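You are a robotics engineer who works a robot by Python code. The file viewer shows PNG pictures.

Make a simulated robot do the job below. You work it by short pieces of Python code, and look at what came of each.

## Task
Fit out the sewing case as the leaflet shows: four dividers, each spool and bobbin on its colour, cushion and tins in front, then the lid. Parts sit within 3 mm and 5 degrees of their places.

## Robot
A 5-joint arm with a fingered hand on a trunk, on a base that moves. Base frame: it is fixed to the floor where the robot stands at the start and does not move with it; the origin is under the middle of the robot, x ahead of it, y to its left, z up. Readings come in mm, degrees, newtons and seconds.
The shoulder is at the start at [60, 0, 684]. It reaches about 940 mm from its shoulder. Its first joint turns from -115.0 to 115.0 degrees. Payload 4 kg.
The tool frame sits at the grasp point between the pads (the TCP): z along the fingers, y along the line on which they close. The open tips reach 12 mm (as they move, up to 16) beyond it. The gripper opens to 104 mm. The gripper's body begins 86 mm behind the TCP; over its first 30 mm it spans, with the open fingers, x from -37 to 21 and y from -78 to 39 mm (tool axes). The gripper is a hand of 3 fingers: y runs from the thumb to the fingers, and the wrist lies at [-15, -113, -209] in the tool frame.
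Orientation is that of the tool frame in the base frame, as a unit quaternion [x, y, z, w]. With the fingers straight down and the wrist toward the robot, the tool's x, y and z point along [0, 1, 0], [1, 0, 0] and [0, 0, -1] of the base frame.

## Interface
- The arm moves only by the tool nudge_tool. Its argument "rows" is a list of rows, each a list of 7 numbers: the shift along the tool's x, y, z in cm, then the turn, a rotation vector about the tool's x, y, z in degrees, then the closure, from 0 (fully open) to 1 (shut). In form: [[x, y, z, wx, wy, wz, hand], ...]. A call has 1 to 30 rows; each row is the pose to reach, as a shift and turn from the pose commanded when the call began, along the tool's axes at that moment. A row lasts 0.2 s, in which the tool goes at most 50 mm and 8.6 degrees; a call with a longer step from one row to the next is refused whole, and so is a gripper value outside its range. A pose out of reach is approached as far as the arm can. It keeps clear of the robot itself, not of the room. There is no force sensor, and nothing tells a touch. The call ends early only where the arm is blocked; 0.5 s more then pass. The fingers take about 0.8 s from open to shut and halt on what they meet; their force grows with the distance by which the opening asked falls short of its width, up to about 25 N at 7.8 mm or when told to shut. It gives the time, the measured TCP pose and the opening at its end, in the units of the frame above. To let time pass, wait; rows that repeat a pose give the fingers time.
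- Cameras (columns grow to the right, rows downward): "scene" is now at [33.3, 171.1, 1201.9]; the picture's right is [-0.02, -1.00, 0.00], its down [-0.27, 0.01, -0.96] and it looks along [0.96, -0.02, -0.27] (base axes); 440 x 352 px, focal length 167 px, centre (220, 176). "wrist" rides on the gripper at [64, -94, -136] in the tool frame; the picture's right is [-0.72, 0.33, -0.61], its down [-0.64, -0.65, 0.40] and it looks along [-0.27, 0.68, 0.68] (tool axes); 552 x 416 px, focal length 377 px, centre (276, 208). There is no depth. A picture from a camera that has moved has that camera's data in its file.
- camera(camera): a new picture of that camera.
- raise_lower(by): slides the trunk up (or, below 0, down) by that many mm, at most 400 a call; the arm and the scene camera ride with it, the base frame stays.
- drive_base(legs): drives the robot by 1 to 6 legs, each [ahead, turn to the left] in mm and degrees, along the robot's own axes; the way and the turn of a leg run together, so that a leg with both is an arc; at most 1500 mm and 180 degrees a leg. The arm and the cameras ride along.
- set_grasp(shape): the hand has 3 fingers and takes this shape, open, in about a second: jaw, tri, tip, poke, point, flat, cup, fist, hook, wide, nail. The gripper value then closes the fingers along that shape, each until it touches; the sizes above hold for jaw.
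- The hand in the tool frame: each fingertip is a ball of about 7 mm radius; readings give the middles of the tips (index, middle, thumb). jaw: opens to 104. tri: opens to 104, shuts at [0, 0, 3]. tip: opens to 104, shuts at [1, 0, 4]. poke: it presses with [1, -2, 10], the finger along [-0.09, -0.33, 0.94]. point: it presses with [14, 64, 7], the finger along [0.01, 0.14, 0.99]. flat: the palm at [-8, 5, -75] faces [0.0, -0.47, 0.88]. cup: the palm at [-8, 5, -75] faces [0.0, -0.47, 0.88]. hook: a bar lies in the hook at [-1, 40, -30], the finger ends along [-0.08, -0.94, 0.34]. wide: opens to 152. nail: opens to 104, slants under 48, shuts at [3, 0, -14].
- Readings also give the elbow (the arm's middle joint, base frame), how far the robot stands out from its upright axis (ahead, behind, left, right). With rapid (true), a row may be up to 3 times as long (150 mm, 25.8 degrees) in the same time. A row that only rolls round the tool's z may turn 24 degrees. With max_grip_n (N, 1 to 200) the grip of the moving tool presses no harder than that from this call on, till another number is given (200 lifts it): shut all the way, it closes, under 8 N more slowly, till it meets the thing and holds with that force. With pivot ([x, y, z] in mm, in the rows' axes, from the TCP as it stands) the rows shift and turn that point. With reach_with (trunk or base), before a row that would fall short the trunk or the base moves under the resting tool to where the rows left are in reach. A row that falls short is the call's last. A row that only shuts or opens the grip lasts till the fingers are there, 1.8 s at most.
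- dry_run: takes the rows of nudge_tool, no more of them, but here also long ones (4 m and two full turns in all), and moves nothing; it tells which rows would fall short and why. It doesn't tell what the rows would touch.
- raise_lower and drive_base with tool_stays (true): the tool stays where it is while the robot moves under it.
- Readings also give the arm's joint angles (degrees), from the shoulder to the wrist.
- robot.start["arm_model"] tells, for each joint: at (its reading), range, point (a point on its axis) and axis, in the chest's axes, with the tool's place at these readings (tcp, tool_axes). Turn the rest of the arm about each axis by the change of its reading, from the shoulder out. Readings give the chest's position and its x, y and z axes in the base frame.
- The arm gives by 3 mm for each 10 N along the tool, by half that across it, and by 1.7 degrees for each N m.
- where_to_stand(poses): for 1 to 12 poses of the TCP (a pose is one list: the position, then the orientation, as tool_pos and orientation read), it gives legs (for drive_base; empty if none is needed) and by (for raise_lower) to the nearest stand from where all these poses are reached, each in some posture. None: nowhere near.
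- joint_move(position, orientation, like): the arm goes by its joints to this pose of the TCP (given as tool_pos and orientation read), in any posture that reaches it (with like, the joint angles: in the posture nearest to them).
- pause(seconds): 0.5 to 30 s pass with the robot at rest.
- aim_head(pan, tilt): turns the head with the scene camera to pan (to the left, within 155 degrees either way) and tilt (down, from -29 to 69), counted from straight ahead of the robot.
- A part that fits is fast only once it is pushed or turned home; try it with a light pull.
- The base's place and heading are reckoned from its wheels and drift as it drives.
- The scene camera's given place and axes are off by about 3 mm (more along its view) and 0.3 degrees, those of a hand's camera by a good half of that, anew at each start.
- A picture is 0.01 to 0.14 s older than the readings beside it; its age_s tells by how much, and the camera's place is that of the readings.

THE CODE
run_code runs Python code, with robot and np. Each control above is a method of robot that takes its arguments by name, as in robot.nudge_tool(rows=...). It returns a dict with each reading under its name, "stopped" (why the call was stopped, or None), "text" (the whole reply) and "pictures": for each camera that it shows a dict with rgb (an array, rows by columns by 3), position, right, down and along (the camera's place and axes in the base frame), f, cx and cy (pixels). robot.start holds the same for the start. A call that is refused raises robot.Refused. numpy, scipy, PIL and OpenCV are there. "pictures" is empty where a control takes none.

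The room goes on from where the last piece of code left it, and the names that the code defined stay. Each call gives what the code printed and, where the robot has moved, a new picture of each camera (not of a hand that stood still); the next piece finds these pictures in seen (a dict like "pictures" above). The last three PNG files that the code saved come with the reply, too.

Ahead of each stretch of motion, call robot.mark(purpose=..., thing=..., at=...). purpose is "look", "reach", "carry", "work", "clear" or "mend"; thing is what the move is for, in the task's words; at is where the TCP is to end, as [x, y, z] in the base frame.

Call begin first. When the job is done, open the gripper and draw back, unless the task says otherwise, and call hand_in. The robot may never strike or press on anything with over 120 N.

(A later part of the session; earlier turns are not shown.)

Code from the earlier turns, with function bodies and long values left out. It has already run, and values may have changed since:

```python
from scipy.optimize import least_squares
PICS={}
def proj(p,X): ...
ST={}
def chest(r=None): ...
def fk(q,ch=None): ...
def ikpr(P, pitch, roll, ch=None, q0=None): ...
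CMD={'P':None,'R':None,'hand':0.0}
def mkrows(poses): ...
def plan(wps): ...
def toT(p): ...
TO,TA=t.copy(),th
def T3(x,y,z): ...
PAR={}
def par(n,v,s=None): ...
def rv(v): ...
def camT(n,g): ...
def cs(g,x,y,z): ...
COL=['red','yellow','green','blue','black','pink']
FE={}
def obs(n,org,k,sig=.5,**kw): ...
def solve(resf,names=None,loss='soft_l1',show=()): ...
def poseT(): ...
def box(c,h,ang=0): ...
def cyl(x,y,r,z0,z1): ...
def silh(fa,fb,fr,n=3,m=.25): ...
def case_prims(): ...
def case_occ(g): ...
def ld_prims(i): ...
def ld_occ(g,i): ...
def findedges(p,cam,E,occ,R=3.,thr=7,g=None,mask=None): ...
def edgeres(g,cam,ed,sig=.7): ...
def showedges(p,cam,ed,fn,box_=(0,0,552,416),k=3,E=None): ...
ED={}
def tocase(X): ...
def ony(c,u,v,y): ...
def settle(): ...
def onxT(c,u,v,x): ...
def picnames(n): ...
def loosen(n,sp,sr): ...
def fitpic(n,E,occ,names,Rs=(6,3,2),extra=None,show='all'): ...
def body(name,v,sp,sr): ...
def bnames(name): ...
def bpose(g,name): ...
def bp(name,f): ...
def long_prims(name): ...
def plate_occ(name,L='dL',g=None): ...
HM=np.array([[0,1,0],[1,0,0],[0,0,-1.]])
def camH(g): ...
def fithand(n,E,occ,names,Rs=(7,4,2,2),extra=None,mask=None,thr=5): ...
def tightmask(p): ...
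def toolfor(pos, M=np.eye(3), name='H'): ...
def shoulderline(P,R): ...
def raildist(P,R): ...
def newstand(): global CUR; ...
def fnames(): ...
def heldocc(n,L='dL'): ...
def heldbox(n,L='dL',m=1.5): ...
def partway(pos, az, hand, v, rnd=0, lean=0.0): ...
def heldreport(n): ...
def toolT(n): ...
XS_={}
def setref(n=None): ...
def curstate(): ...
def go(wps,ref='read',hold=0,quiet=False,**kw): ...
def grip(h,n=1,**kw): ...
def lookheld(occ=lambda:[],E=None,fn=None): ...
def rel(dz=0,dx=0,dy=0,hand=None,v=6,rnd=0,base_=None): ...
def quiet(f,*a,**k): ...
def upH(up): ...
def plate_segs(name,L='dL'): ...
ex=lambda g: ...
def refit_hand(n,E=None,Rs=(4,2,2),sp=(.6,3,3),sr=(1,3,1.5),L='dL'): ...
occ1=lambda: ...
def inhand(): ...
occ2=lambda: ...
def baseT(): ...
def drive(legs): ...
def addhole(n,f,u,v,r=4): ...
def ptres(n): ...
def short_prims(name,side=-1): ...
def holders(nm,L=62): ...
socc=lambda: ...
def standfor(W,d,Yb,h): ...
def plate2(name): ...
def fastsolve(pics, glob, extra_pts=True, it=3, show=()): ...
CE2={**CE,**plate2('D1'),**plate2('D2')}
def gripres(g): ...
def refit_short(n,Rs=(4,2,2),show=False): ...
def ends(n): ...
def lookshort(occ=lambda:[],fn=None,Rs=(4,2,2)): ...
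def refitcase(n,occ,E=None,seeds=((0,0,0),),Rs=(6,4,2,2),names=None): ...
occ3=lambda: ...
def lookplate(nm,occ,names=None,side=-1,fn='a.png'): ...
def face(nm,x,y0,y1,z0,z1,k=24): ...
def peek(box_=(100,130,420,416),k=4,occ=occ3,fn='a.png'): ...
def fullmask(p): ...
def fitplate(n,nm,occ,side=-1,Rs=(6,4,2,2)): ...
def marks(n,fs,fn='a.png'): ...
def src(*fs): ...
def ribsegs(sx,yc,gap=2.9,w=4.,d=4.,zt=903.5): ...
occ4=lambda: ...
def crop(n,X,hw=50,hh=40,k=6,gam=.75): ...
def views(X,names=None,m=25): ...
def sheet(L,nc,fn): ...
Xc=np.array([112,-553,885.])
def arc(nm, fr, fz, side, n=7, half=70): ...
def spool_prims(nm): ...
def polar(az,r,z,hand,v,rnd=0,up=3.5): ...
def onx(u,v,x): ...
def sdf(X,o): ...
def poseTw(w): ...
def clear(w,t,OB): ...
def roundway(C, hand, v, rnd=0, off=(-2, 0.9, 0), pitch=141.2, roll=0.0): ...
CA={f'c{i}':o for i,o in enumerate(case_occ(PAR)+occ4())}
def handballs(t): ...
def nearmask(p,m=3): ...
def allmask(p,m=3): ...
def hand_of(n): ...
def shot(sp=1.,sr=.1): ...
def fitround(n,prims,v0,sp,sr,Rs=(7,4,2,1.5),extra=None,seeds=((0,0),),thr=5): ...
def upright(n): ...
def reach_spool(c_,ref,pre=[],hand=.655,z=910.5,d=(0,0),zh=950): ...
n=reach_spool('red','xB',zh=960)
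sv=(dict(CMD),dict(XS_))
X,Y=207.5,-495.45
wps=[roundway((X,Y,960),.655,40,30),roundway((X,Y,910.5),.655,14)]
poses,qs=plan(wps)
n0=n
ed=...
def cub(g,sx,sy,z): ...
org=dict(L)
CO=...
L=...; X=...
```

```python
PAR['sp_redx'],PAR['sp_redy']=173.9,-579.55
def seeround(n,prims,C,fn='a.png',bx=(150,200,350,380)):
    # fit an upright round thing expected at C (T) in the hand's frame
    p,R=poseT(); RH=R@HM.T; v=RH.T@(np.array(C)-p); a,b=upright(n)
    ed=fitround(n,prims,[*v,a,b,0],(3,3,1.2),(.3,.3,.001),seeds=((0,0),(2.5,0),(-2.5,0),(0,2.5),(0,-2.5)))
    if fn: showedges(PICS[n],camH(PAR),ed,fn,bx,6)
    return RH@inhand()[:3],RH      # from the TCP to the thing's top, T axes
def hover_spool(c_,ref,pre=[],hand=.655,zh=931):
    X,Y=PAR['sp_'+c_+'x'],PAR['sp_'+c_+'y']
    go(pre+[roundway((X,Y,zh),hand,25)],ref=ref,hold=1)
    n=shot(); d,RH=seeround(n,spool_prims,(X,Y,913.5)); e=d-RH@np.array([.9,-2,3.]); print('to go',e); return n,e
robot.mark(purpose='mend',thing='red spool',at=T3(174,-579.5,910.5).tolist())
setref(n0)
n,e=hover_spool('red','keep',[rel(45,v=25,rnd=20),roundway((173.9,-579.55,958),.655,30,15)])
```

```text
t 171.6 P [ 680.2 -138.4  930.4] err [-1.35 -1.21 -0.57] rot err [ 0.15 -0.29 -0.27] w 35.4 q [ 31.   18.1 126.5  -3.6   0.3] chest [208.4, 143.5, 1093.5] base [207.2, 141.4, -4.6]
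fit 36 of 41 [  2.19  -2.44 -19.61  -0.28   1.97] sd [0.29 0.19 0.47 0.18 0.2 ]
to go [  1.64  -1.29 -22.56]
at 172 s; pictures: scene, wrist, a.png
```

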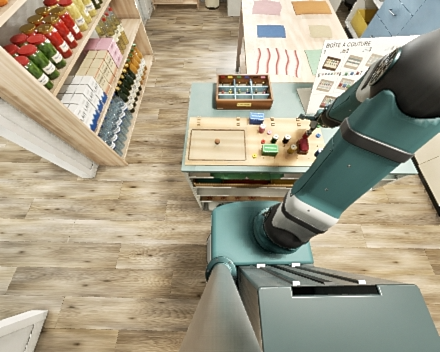

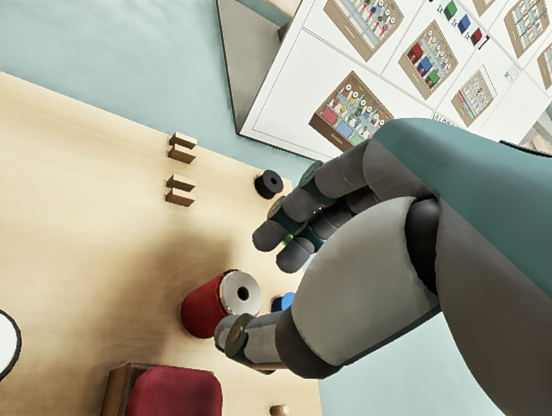

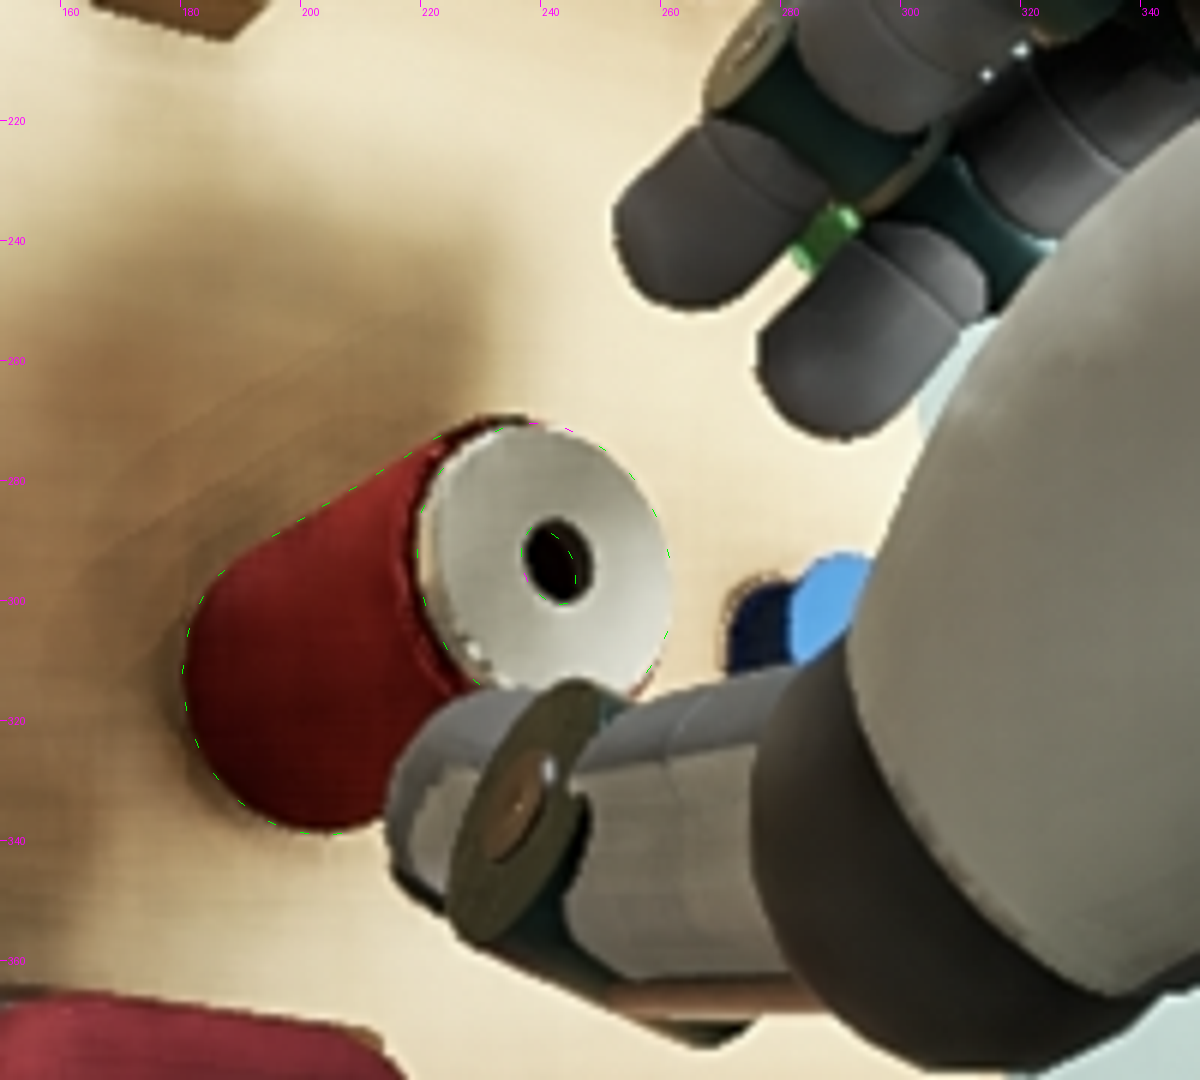

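```python
SHP={'spR':(14.0,.25),'spF':(12.0,.3),'spRb':(13.9,.25),'sph':(3.45,.3),'spft':(2.6,.8),'spB':(40.,.7)}
def fitround(n,prims,v0,sp,sr,Rs=(7,4,2,1.5),extra=None,seeds=((0,0),),thr=5,shp=None):
    best=None; shp=shp or SHP; names=bnames('H')[:5]+list(shp)
    for sd in seeds:
        body('H',v0,sp,sr); PAR['Hx']+=sd[0]; PAR['Hy']+=sd[1]
        for k,(v,s) in shp.items(): par(k,v,s)
        for R_ in Rs:
            ed=findedges(PICS[n],camH(PAR),prims('H'),[],R_,thr=thr,mask=nearmask(PICS[n]))
            SD=quiet(solve,lambda g:np.r_[edgeres(g,camH(g),ed,.45),extra(g) if extra else []],names if R_<=2 else names[:5])
        r_=edgeres(PAR,camH(PAR),ed,.45); sc=(np.abs(r_)<1.2).sum()
        if best is None or sc>best[0]: best=(sc,len(r_),{k:PAR[k] for k in names},ed,SD)
    PAR.update(best[2])
    print('fit',best[0],'of',best[1],inhand()[:5],'sd',np.array([best[4][k] for k in names[:5]]),'shape',np.array([PAR[k] for k in shp])); return best[3]
def seeround(n,prims,C,fn='a.png',bx=(150,200,350,380),zT=None,shp=None):
    p,R=poseT(); RH=R@HM.T
    p[2]=(p[2]+CMD['P'][2])/2 if zT is None else zT
    v=RH.T@(np.array(C)-p); a,b=upright(n)
    ed=fitround(n,prims,[*v,a,b,0],(3,3,.5),(.3,.3,.001),seeds=((0,0),(2.5,0),(-2.5,0),(0,2.5),(0,-2.5)),shp=shp)
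    if fn: showedges(PICS[n],camH(PAR),ed,fn,bx,6)
    return RH@inhand()[:3],RH
d,RH=seeround(n,spool_prims,(173.9,-579.55,913.3)); e=d-RH@np.array([.9,-2,3.]); print(e)
```

```text
fit 39 of 41 [  0.95  -1.59 -17.68  -0.29   1.95] sd [0.32 0.22 0.47 0.21 0.26] shape [13.83 11.82 13.66  3.22  2.18 39.41]
[  0.91   0.08 -20.66]
at 172 s; pictures: a.png
```

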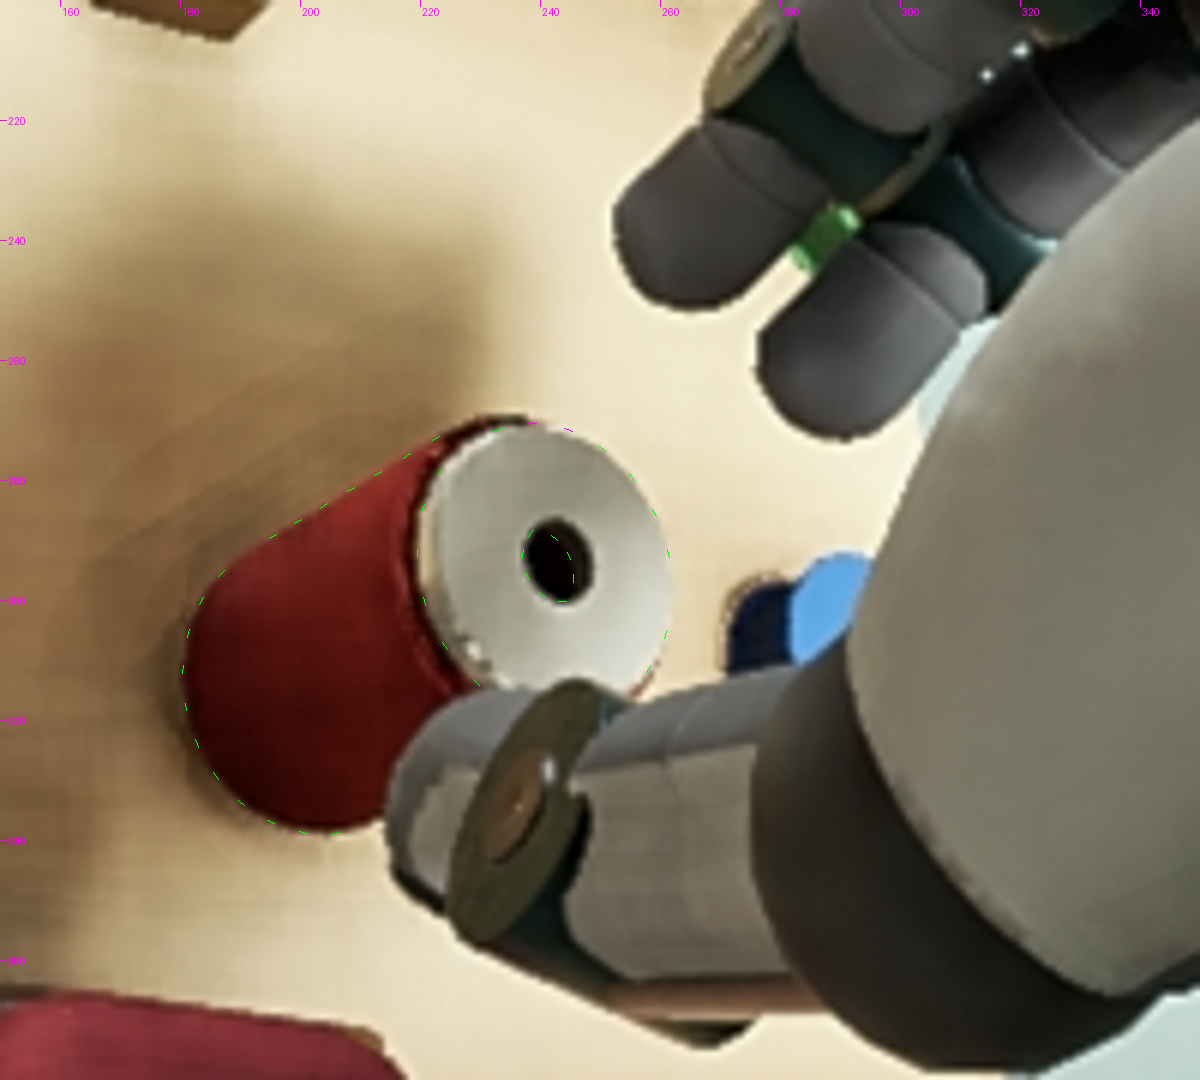

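```python
SHP={'spR':(13.9,.2),'spF':(11.9,.25),'spRb':(13.75,.2),'sph':(3.35,.3),'spft':(2.3,.6),'spB':(39.6,.6)}
ZS=912.9
go([rel(-4,dx=1.1,dy=-.2,v=4,rnd=2),rel(-21,dx=1.1,dy=-.2,v=7)],ref='keep',hold=1)
n=shot(); d,RH=seeround(n,spool_prims,(173.9,-579.55,ZS)); e=d-RH@np.array([.9,-2,3.]); print(e,ST['fingertips'])
```

```text
t 172.7 P [ 681.8 -138.2  910.2] err [-0.82 -0.69  0.23] rot err [ 0.15 -0.29 -0.32] w 35.2 q [ 30.9  21.3 126.6  -6.9   0.3] chest [208.4, 143.5, 1093.5] base [207.2, 141.4, -4.6]
fit 39 of 42 [ 1.07 -2.41  2.9  -0.15  2.02] sd [0.34 0.24 0.46 0.22 0.26] shape [13.94 12.   13.78  3.25  2.22 39.49]
[-0.05 -0.44 -0.1 ] [[6.1, 25.0, 4.0], [-10.3, 25.0, 3.5], [0.0, -25.3, 2.9]]
at 173 s; pictures: scene, wrist, a.png
```

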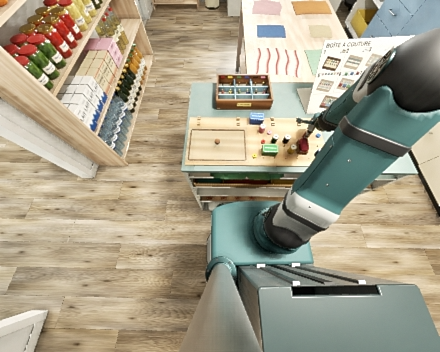

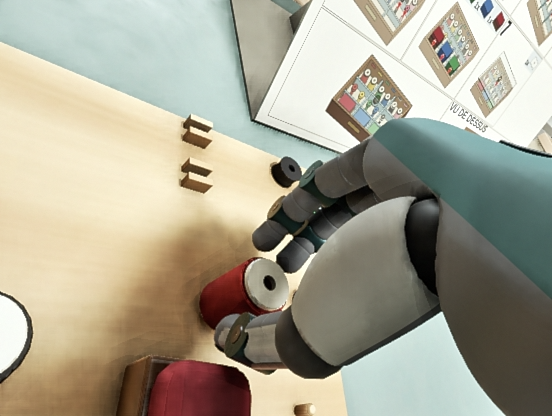

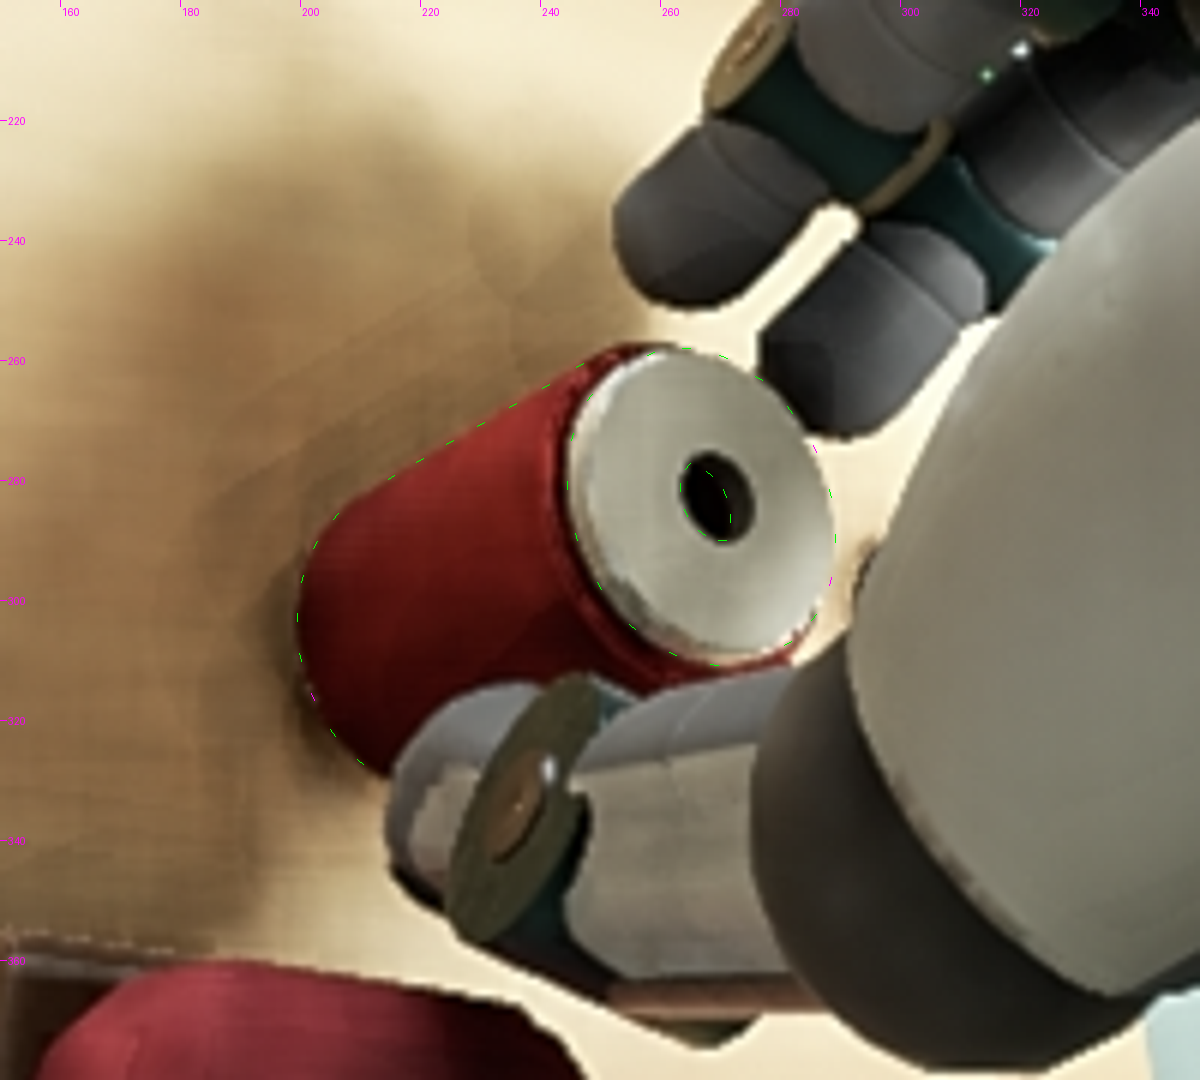

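```python
grip(1.0,max_grip_n=10); print(ST['clock'],ST['width'],ST['fingertips'])
h0=inhand()
def heldres(g):
    o,M=bpose(g,'H'); c=o+M[:,2]*(-3.3-o[2]); tp=np.array(PICS[n]['tips']); ym=(tp[0,1]+tp[1,1])/4+tp[2,1]/2
    return np.array([(c[0]-.9-ym)/.7,(c[1]+2)/.9])
n=shot(); ed=fitround(n,spool_prims,h0,(1.5,1.5,.5),(2,2,.001),Rs=(5,3,2,1.5),extra=heldres); showedges(PICS[n],camH(PAR),ed,'a.png',(150,200,350,380),6)
```

```text
173.8 21.4 [[6.1, 18.5, 3.2], [-10.6, 19.2, 3.7], [0.6, -18.6, 3.9]]
fit 37 of 37 [ 2.22 -2.47  3.2   0.51  4.01] sd [0.32 0.23 0.4  0.44 0.64] shape [13.87 11.89 13.73  3.23  2.26 39.21]
at 174 s; pictures: scene, wrist, a.png
```

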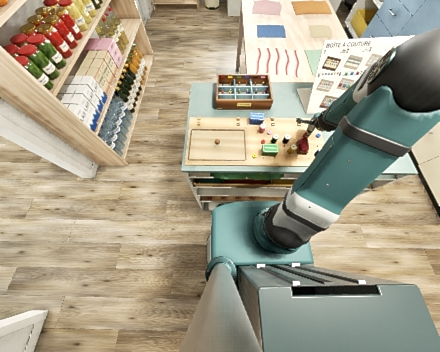

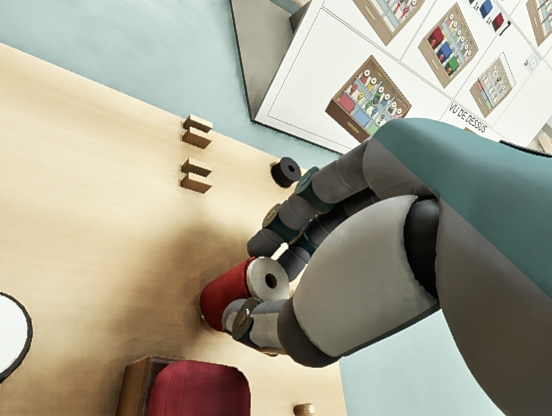

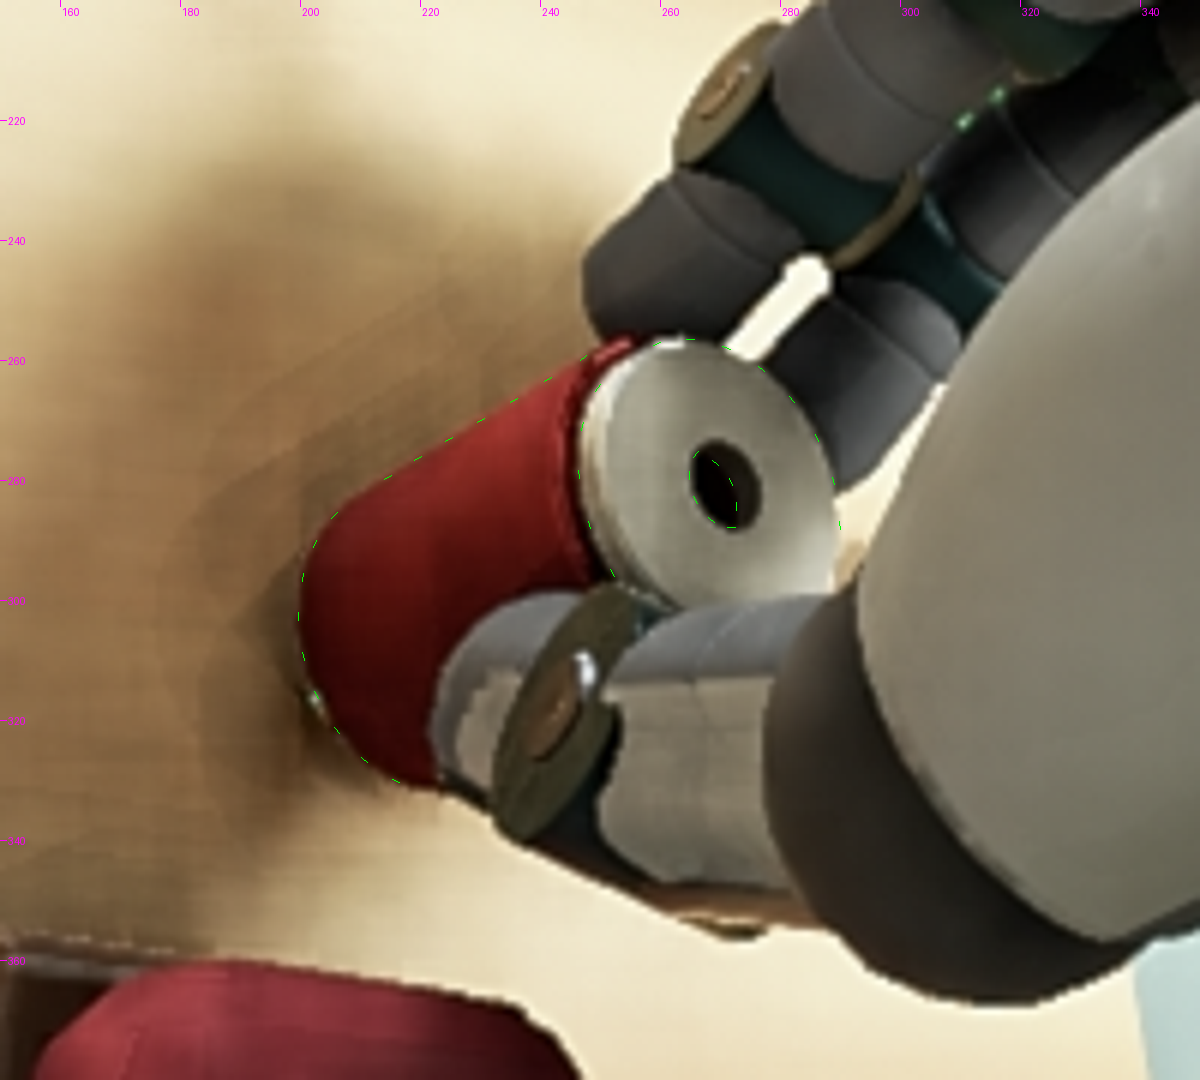

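```python
c0,C0=chest()
for dz in (0,80,110,140,170,200):
    ch_=(c0+[0,0,dz],C0); print(dz)
    for nm,X,pi in (('red pin',cs(PAR,59.7,112,932),139),('yellow bobbin',np.array([63.7,-328.1,880]),141),('yellow bobbin up',np.array([63.7,-328.1,930]),141),('yellow spool',np.array([92,-497,960]),141),('green tin',np.array([87,-397,910]),141),('green tin up',np.array([87,-397,970]),141)):
        print('   ',nm,ikpr(T3(*X),pi,0,ch_)[0])
```

```text
0
    red pin [-9.48 64.5  43.33 31.17  0.  ]
    yellow bobbin [  0.82   9.58 157.2  -25.77   0.  ]
    yellow bobbin up [  0.82  -3.44 156.52 -12.08   0.  ]
    yellow spool [ 26.42  -0.81 145.58  -3.77   0.  ]
    green tin [ 11.95   4.89 152.56 -16.46   0.  ]
    green tin up [ 11.95  -7.59 150.33  -1.74   0.  ]
80
    red pin [-9.48 71.35 43.28 24.37  0.  ]
    yellow bobbin [  0.82  31.9  154.15 -45.05   0.  ]
    yellow bobbin up [  0.82  17.96 156.63 -33.59   0.  ]
    yellow spool [ 26.43  15.01 147.24 -21.25   0.  ]
    green tin [ 11.95  24.59 151.5  -35.09   0.  ]
    green tin up [ 11.95   9.62 152.73 -21.35   0.  ]
110
    red pin [-9.48 74.69 41.72 22.59  0.  ]
    yellow bobbin [  0.82  39.84 151.85 -50.69   0.  ]
    yellow bobbin up [  0.82  26.39 155.36 -40.75   0.  ]
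    yellow spool [ 26.43  21.64 146.78 -27.42   0.  ]
    green tin [ 11.95  32.13 149.94 -41.06   0.  ]
    green tin up [ 11.95  17.02 152.44 -28.46   0.  ]
140
    red pin [-9.48 78.52 39.15 21.33  0.  ]
    yellow bobbin [  0.82  47.31 149.03 -55.34   0.  ]
    yellow bobbin up [  0.82  34.59 153.45 -47.04   0.  ]
    yellow spool [ 26.43  28.4  145.73 -33.14   0.  ]
    green tin [ 11.95  39.45 147.82 -46.27   0.  ]
    green tin up [ 11.95  24.59 151.5  -35.09   0.  ]
170
    red pin [-9.48 82.99 35.27 20.74  0.  ]
    yellow bobbin [  0.82  54.29 145.76 -59.05   0.  ]
    yellow bobbin up [  0.82  42.39 150.96 -52.35   0.  ]
    yellow spool [ 26.43  35.16 144.14 -38.29   0.  ]
    green tin [ 11.95  46.46 145.19 -50.65   0.  ]
    green tin up [ 11.95  32.13 149.94 -41.06   0.  ]
200
    red pin [-9.48 88.52 29.24 21.24  0.  ]
    yellow bobbin [  0.82  60.78 142.11 -61.89   0.  ]
    yellow bobbin up [  0.82  49.69 147.99 -56.68   0.  ]
    yellow spool [ 26.43  41.79 142.02 -42.81   0.  ]
    green tin [ 11.95  53.12 142.12 -54.24   0.  ]
    green tin up [ 11.95  39.45 147.82 -46.27   0.  ]
at 174 s; pictures: none, as the robot has not moved
```

```python
def axisway(pos,hand,v,rnd=0,depth=44.,lean=(0,0)):
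    # waypoint: the held round thing upright, the middle of its underside at pos (T)
    o,Mh=bpose(PAR,'H'); ot=HM.T@(o-depth*Mh[:,2]); zt=HM.T@Mh[:,2]; Pb=T3(*pos); zd=rv([0,0,TA])@rv([lean[0],lean[1],0])@np.array([0,0,1.])
    q0,e=ikpr(Pb+[0,0,depth],141,0)
    s=least_squares(lambda q:np.r_[fk(q)[0]+fk(q)[1]@ot-Pb,300*(fk(q)[1]@zt-zd)],q0); q=s.x
    if np.linalg.norm(s.fun)>.5: raise Exception('no pose')
    return (fk(q)[0],q[1:4].sum(),q[4],hand,v,rnd)
PLACED={}
def occ_all(): return case_occ(PAR)+occ4()+list(PLACED.values())
def heldcyl(n,r,h):
    o,M=heldocc(n); c=o-M[:,2]*h/2; return [cyl(c[0],c[1],r+2,c[2]-h/2-2,c[2]+h/2+2)]
def casefit(n,extra=lambda:[],Rs=(5,3,2,2),seeds=((0,0,0),)):
    best=None
    for sd in seeds:
        for k in picnames(n): PAR[k]=0.
        for k,v in zip('xyz',sd): PAR[n+'p'+k]=float(v)
        for R_ in Rs:
            ED[n]=findedges(PICS[n],camT(n,PAR),CE2,occ_all()+extra(),R_,mask=allmask(PICS[n]))
            quiet(solve,lambda g:edgeres(g,camT(n,g),ED[n]),picnames(n))
        r_=edgeres(PAR,camT(n,PAR),ED[n]); sc=(np.abs(r_)<1).sum()
        if best is None or sc>best[0]: best=(sc,{k:PAR[k] for k in picnames(n)},ED[n],len(r_))
    PAR.update(best[1]); ED[n]=best[2]; print('case',best[0],'of',best[3],np.array([PAR[k] for k in picnames(n)]))
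def lookround(prims,r,h,pin,shp=None,hres=None,sz=.4,fn=True):
    global n
    h0=inhand(); n=shot()
    ed=fitround(n,prims,h0,(1.5,1.5,sz),(3,3,.001),Rs=(5,3,2,1.5),extra=hres or heldres,shp=shp)
    casefit(n,lambda:heldcyl(n,r,h))
    o,M=heldocc(n); b=o-h*M[:,2]; e=b-pin
    print('underside from pin top',e,'lean',np.degrees(M[:2,2]),'TCP',toolT(n)[0])
    if fn: showedges(PICS[n],camT(n,PAR),ED[n],'a.png'); showedges(PICS[n],camH(PAR),ed,'b.png',(150,200,350,380),5)
    return e,M
def heldres(g):
    o,M=bpose(g,'H'); c=o+M[:,2]*(-3.5-o[2]); tp=np.array(PICS[n]['tips']); ym=(tp[0,1]+tp[1,1])/4+tp[2,1]/2
    return np.array([(c[0]-1.5-ym)/.8,(c[1]+2.3)/.9])
def spin(c_): X=FE['st_'+c_](PAR); return np.array([X[0],X[1],PAR['hs']])
print(PAR['hs'],PAR['hb'],PAR['hsh'],PAR['rp'],spin('red'))
def carry_spool(c_,zc=990):
    pin=spin(c_); robot.mark(purpose='carry',thing=c_+' spool',at=T3(pin[0],pin[1],933).tolist())
    w=axisway(pin+[0,0,7],1,14); w1=axisway(np.r_[pin[:2],zc-44-3],1,45,35)
    go([rel(20,v=14),rel(zc-CMD['P'][2],v=30,rnd=45),w1,w],ref='keep',hold=1)
    return lookround(spool_prims,14,44,pin)
e,M=carry_spool('red')
```

```text
903.0890767636328 908.5960338731788 896.0345772022389 2.820477672515847 [ 512.99 -177.54  903.09]
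t 178.1 P [1060.8  223.6  951.2] err [ 0.02 -0.9   0.48] rot err [-0.08 -0.27 -0.06] w 21.4 q [-9.6 63.  43.1 32.7 -0.8] chest [208.4, 143.7, 1093.4] base [207.2, 141.4, -4.6]
fit 33 of 35 [ 2.34 -3.2   3.33  0.47  3.57] sd [0.3  0.21 0.35 0.46 0.67] shape [13.9  11.83 13.71  3.28  2.66 39.55]
case 62 of 70 [ 0.35  1.36  0.14 -0.04  0.03 -0.24]
underside from pin top [ 0.73 -1.55  7.06] lean [-0.64  0.09] TCP [ 510.53 -176.36  950.62]
at 178 s; pictures: scene, wrist, a.png, b.png
```

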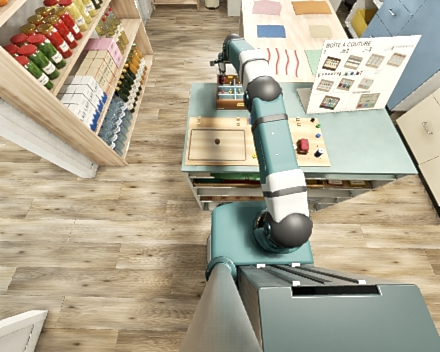

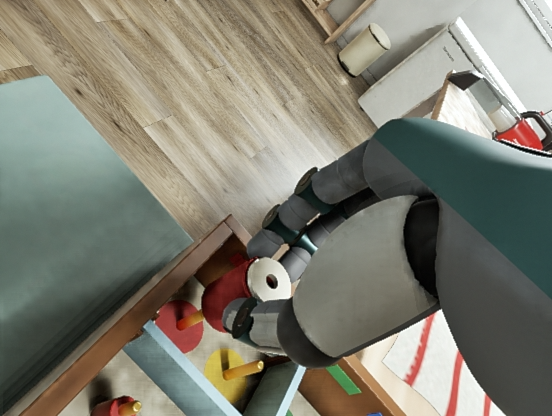

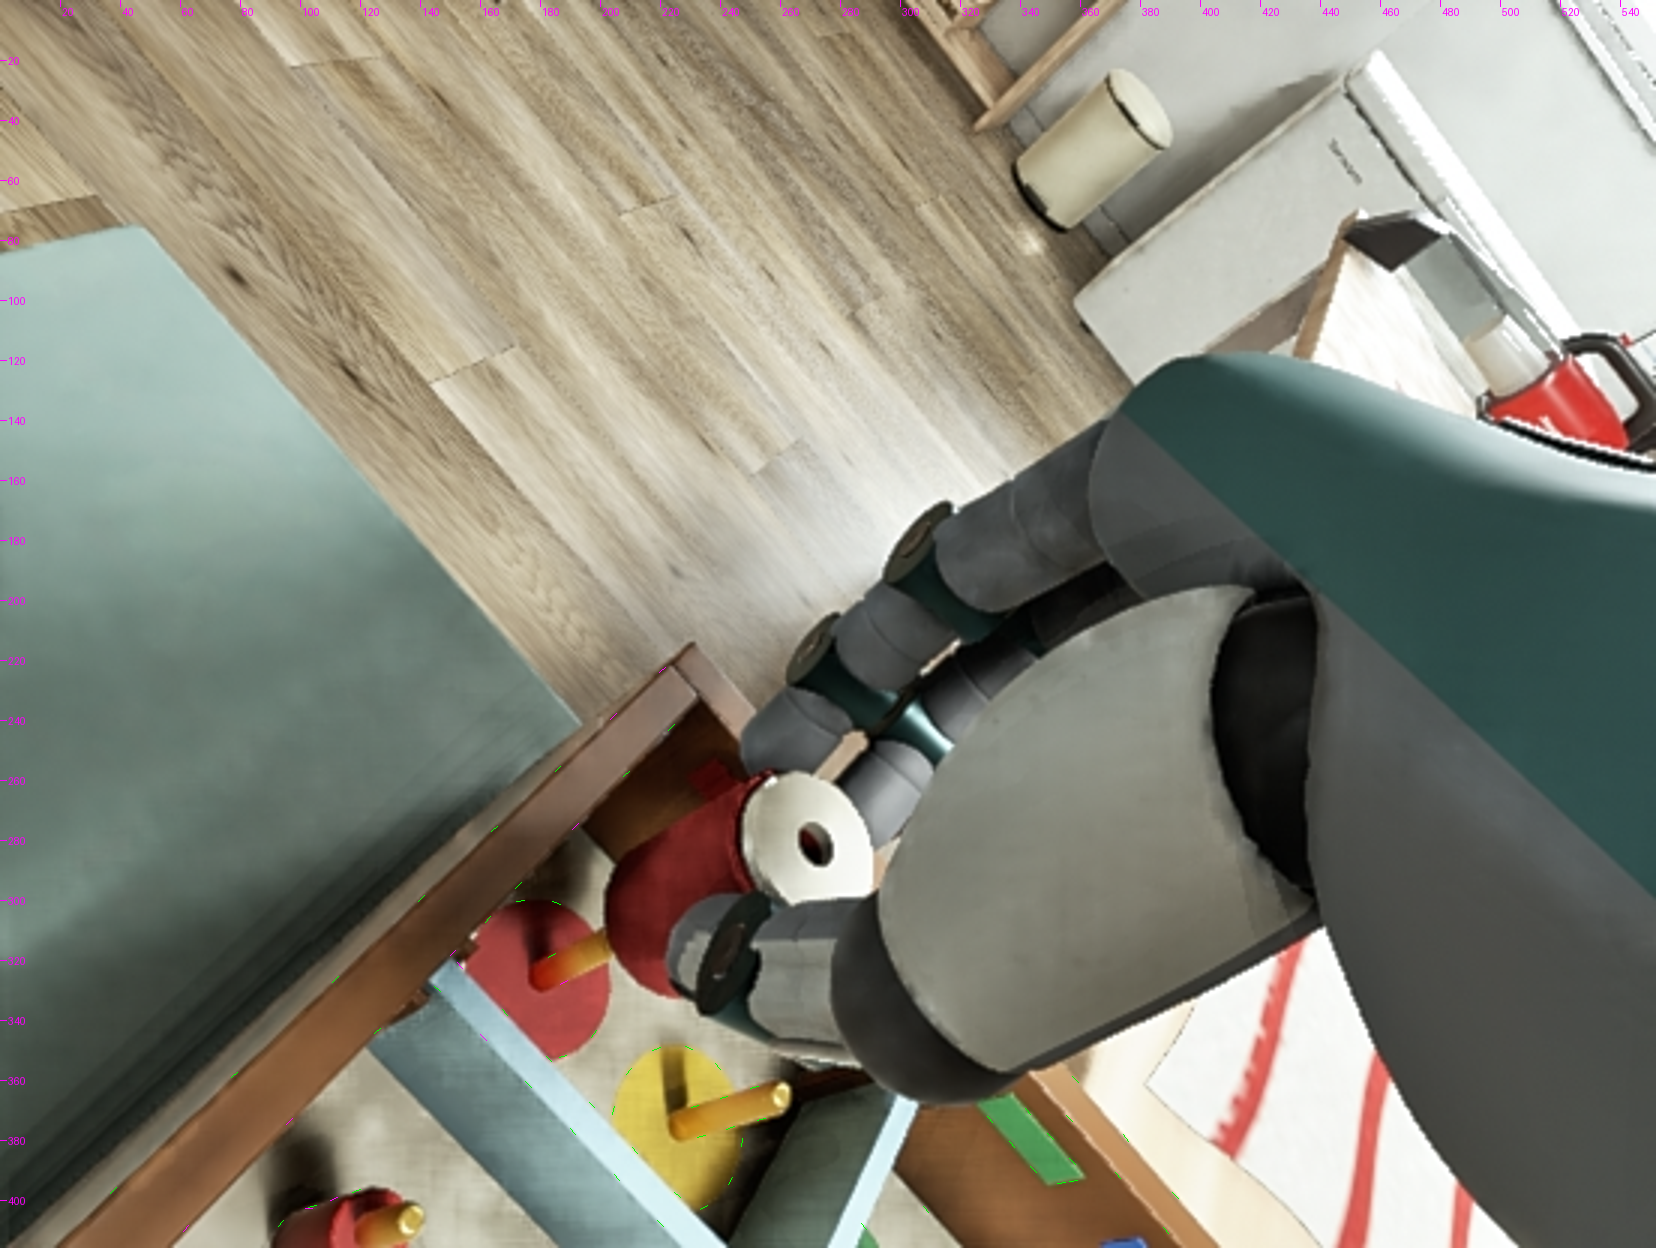

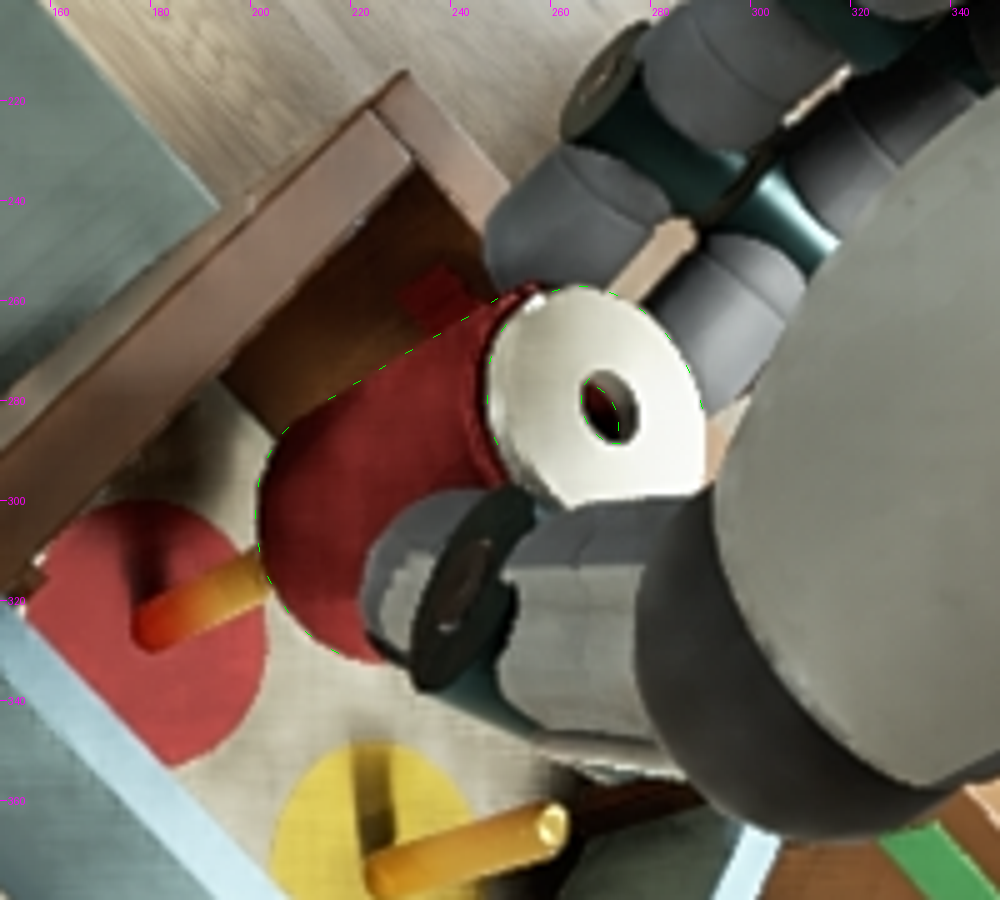

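```python
def down_spool(c_,e,zt=933.):
    dz=zt-toolT(n)[0][2]
    go([rel(-1.5,dx=-e[0],dy=-e[1],v=3,rnd=1),rel(dz,dx=-e[0],dy=-e[1],v=5)],ref='keep',hold=1)
    return lookround(spool_prims,14,44,spin(c_))
e,M=down_spool('red',e)
```

```text
t 179.2 P [1061.5  224.7  932.8] err [ 1.27 -1.43 -0.31] rot err [ 0.01 -0.36 -0.17] w 21.4 q [-9.7 63.8 44.4 30.5 -0.8] chest [208.4, 143.7, 1093.4] base [207.2, 141.4, -4.6]
fit 33 of 33 [ 2.26 -3.17  3.42  0.68  3.41] sd [0.3  0.21 0.35 0.47 0.67] shape [13.89 11.78 13.8   3.26  2.66 39.52]
case 56 of 63 [-0.28  0.52 -0.19  0.01  0.06 -0.3 ]
underside from pin top [ -0.29  -0.39 -10.2 ] lean [-0.69 -0.23] TCP [ 509.55 -175.46  933.28]
at 179 s; pictures: scene, wrist, a.png, b.png
```

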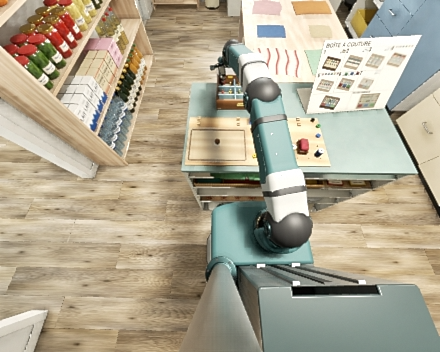

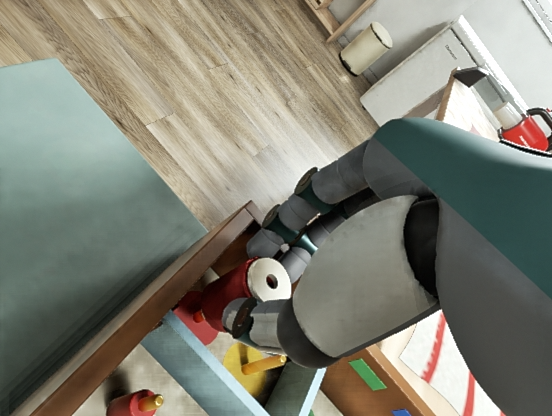

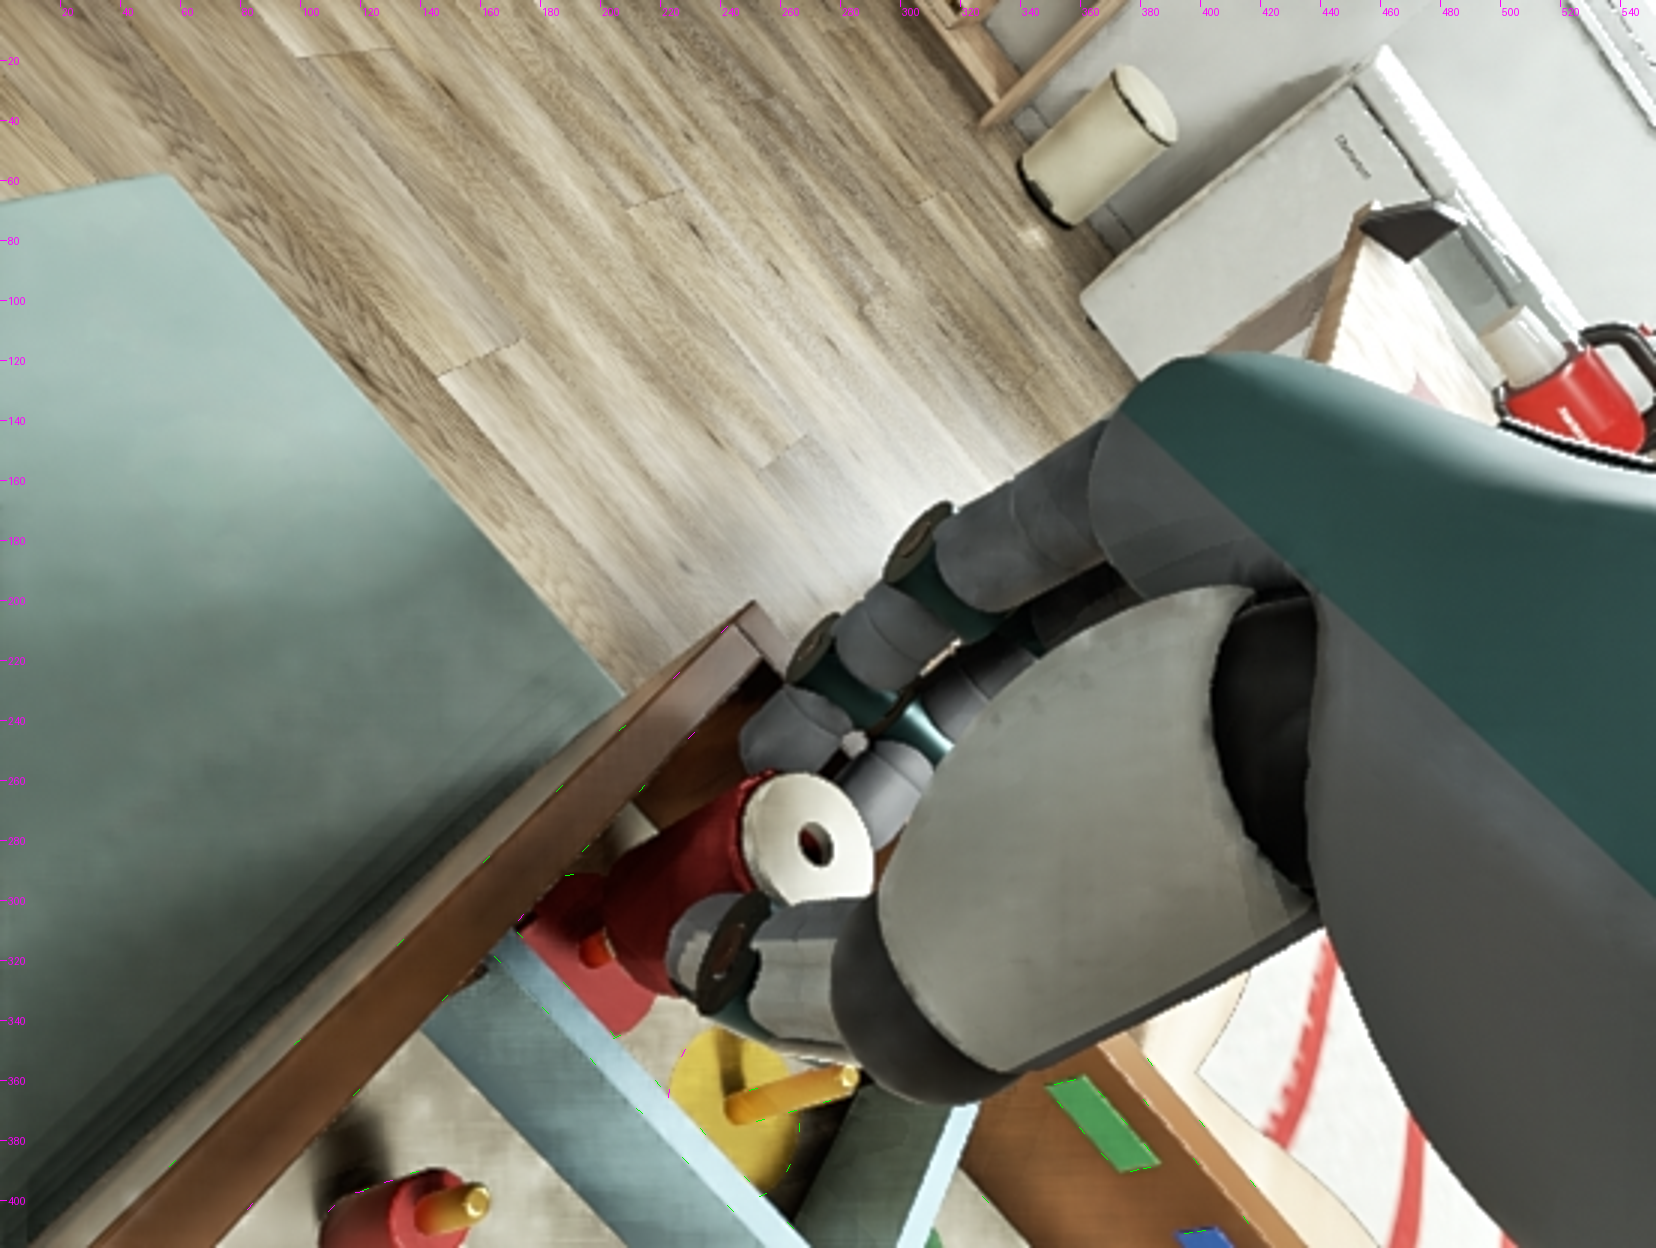

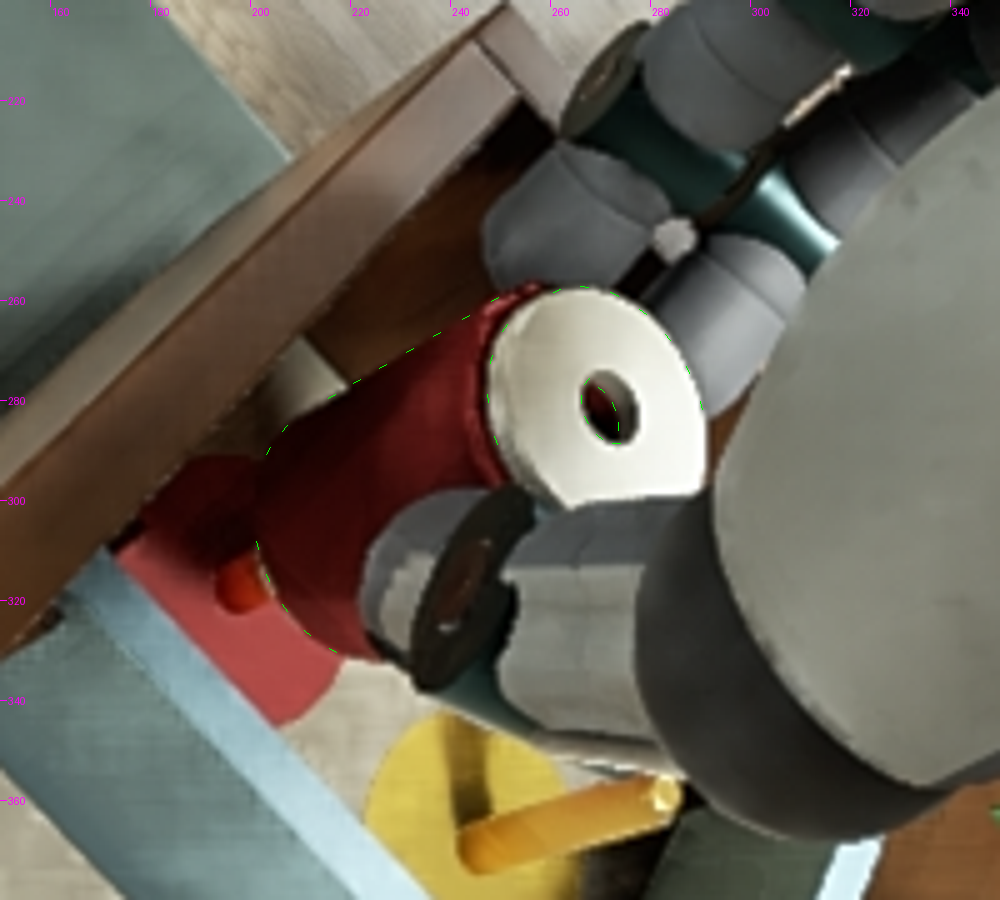

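```python
def clearT(p,R,t,OB):
    B=handballs(t); X=p+B[:,:3]@R.T
    return sorted((round(float((sdf(X,o)-B[:,3]).min()),1),k) for k,o in OB.items())[:2]
p,R=toolT(n)
for dz in (0,-2,-4): print(dz,clearT(p+[0,0,dz],R,19,CA),clearT(p+[0,0,dz],R,22.3,CA))
def check_spool(c_,fn='a.png'):
    global n
    n=shot(); pin=spin(c_); PLACED['sp_'+c_]=cyl(pin[0],pin[1],15,870,916); casefit(n)
    body('Q',[pin[0],pin[1],914.4,0,0,0],(.6,.6,3),.001)
    for k,(v,s) in SHP.items(): par(k,v,s)
    for R_ in (6,3,2):
        ed=findedges(PICS[n],camT(n,PAR),{k:v for k,v in spool_prims('Q').items() if k[1:] in('far','near','hn','sil')},case_occ(PAR)[:8]+occ4(),R_,thr=5,mask=allmask(PICS[n],2))
        quiet(solve,lambda g:edgeres(g,camT(n,g),ed,.5),['Qx','Qy','Qz'])
    print('spool top from pin',PAR['Qx']-pin[0],PAR['Qy']-pin[1],PAR['Qz'],len(edgeres(PAR,camT(n,PAR),ed)))
    showedges(PICS[n],camT(n,PAR),ed,fn,(130,190,350,390),5)
go([rel(-2,v=3)],ref='keep',quiet=True)
robot.mark(purpose='clear',thing='red spool',at=CMD['P'].tolist())
grip(.70); print(ST['clock'],ST['width'],ST['fingertips']); check_spool('red')
```

```text
0 [(5.2, 'c1'), (5.8, 'c0')] [(3.9, 'c0'), (4.7, 'c1')]
-2 [(4.5, 'c0'), (4.5, 'c1')] [(2.4, 'c0'), (3.9, 'c1')]
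-4 [(3.0, 'c0'), (4.0, 'c1')] [(1.0, 'c0'), (3.4, 'c1')]
180.8 30.6 [[5.6, 21.8, 3.5], [-10.7, 22.7, 3.9], [0.8, -22.6, 2.7]]
case 47 of 57 [ 0.26  0.78 -0.21 -0.    0.04 -0.26]
spool top from pin 0.26400627407963384 -0.5266187939637064 913.4564151271837 21
at 181 s; pictures: scene, wrist, a.png
```

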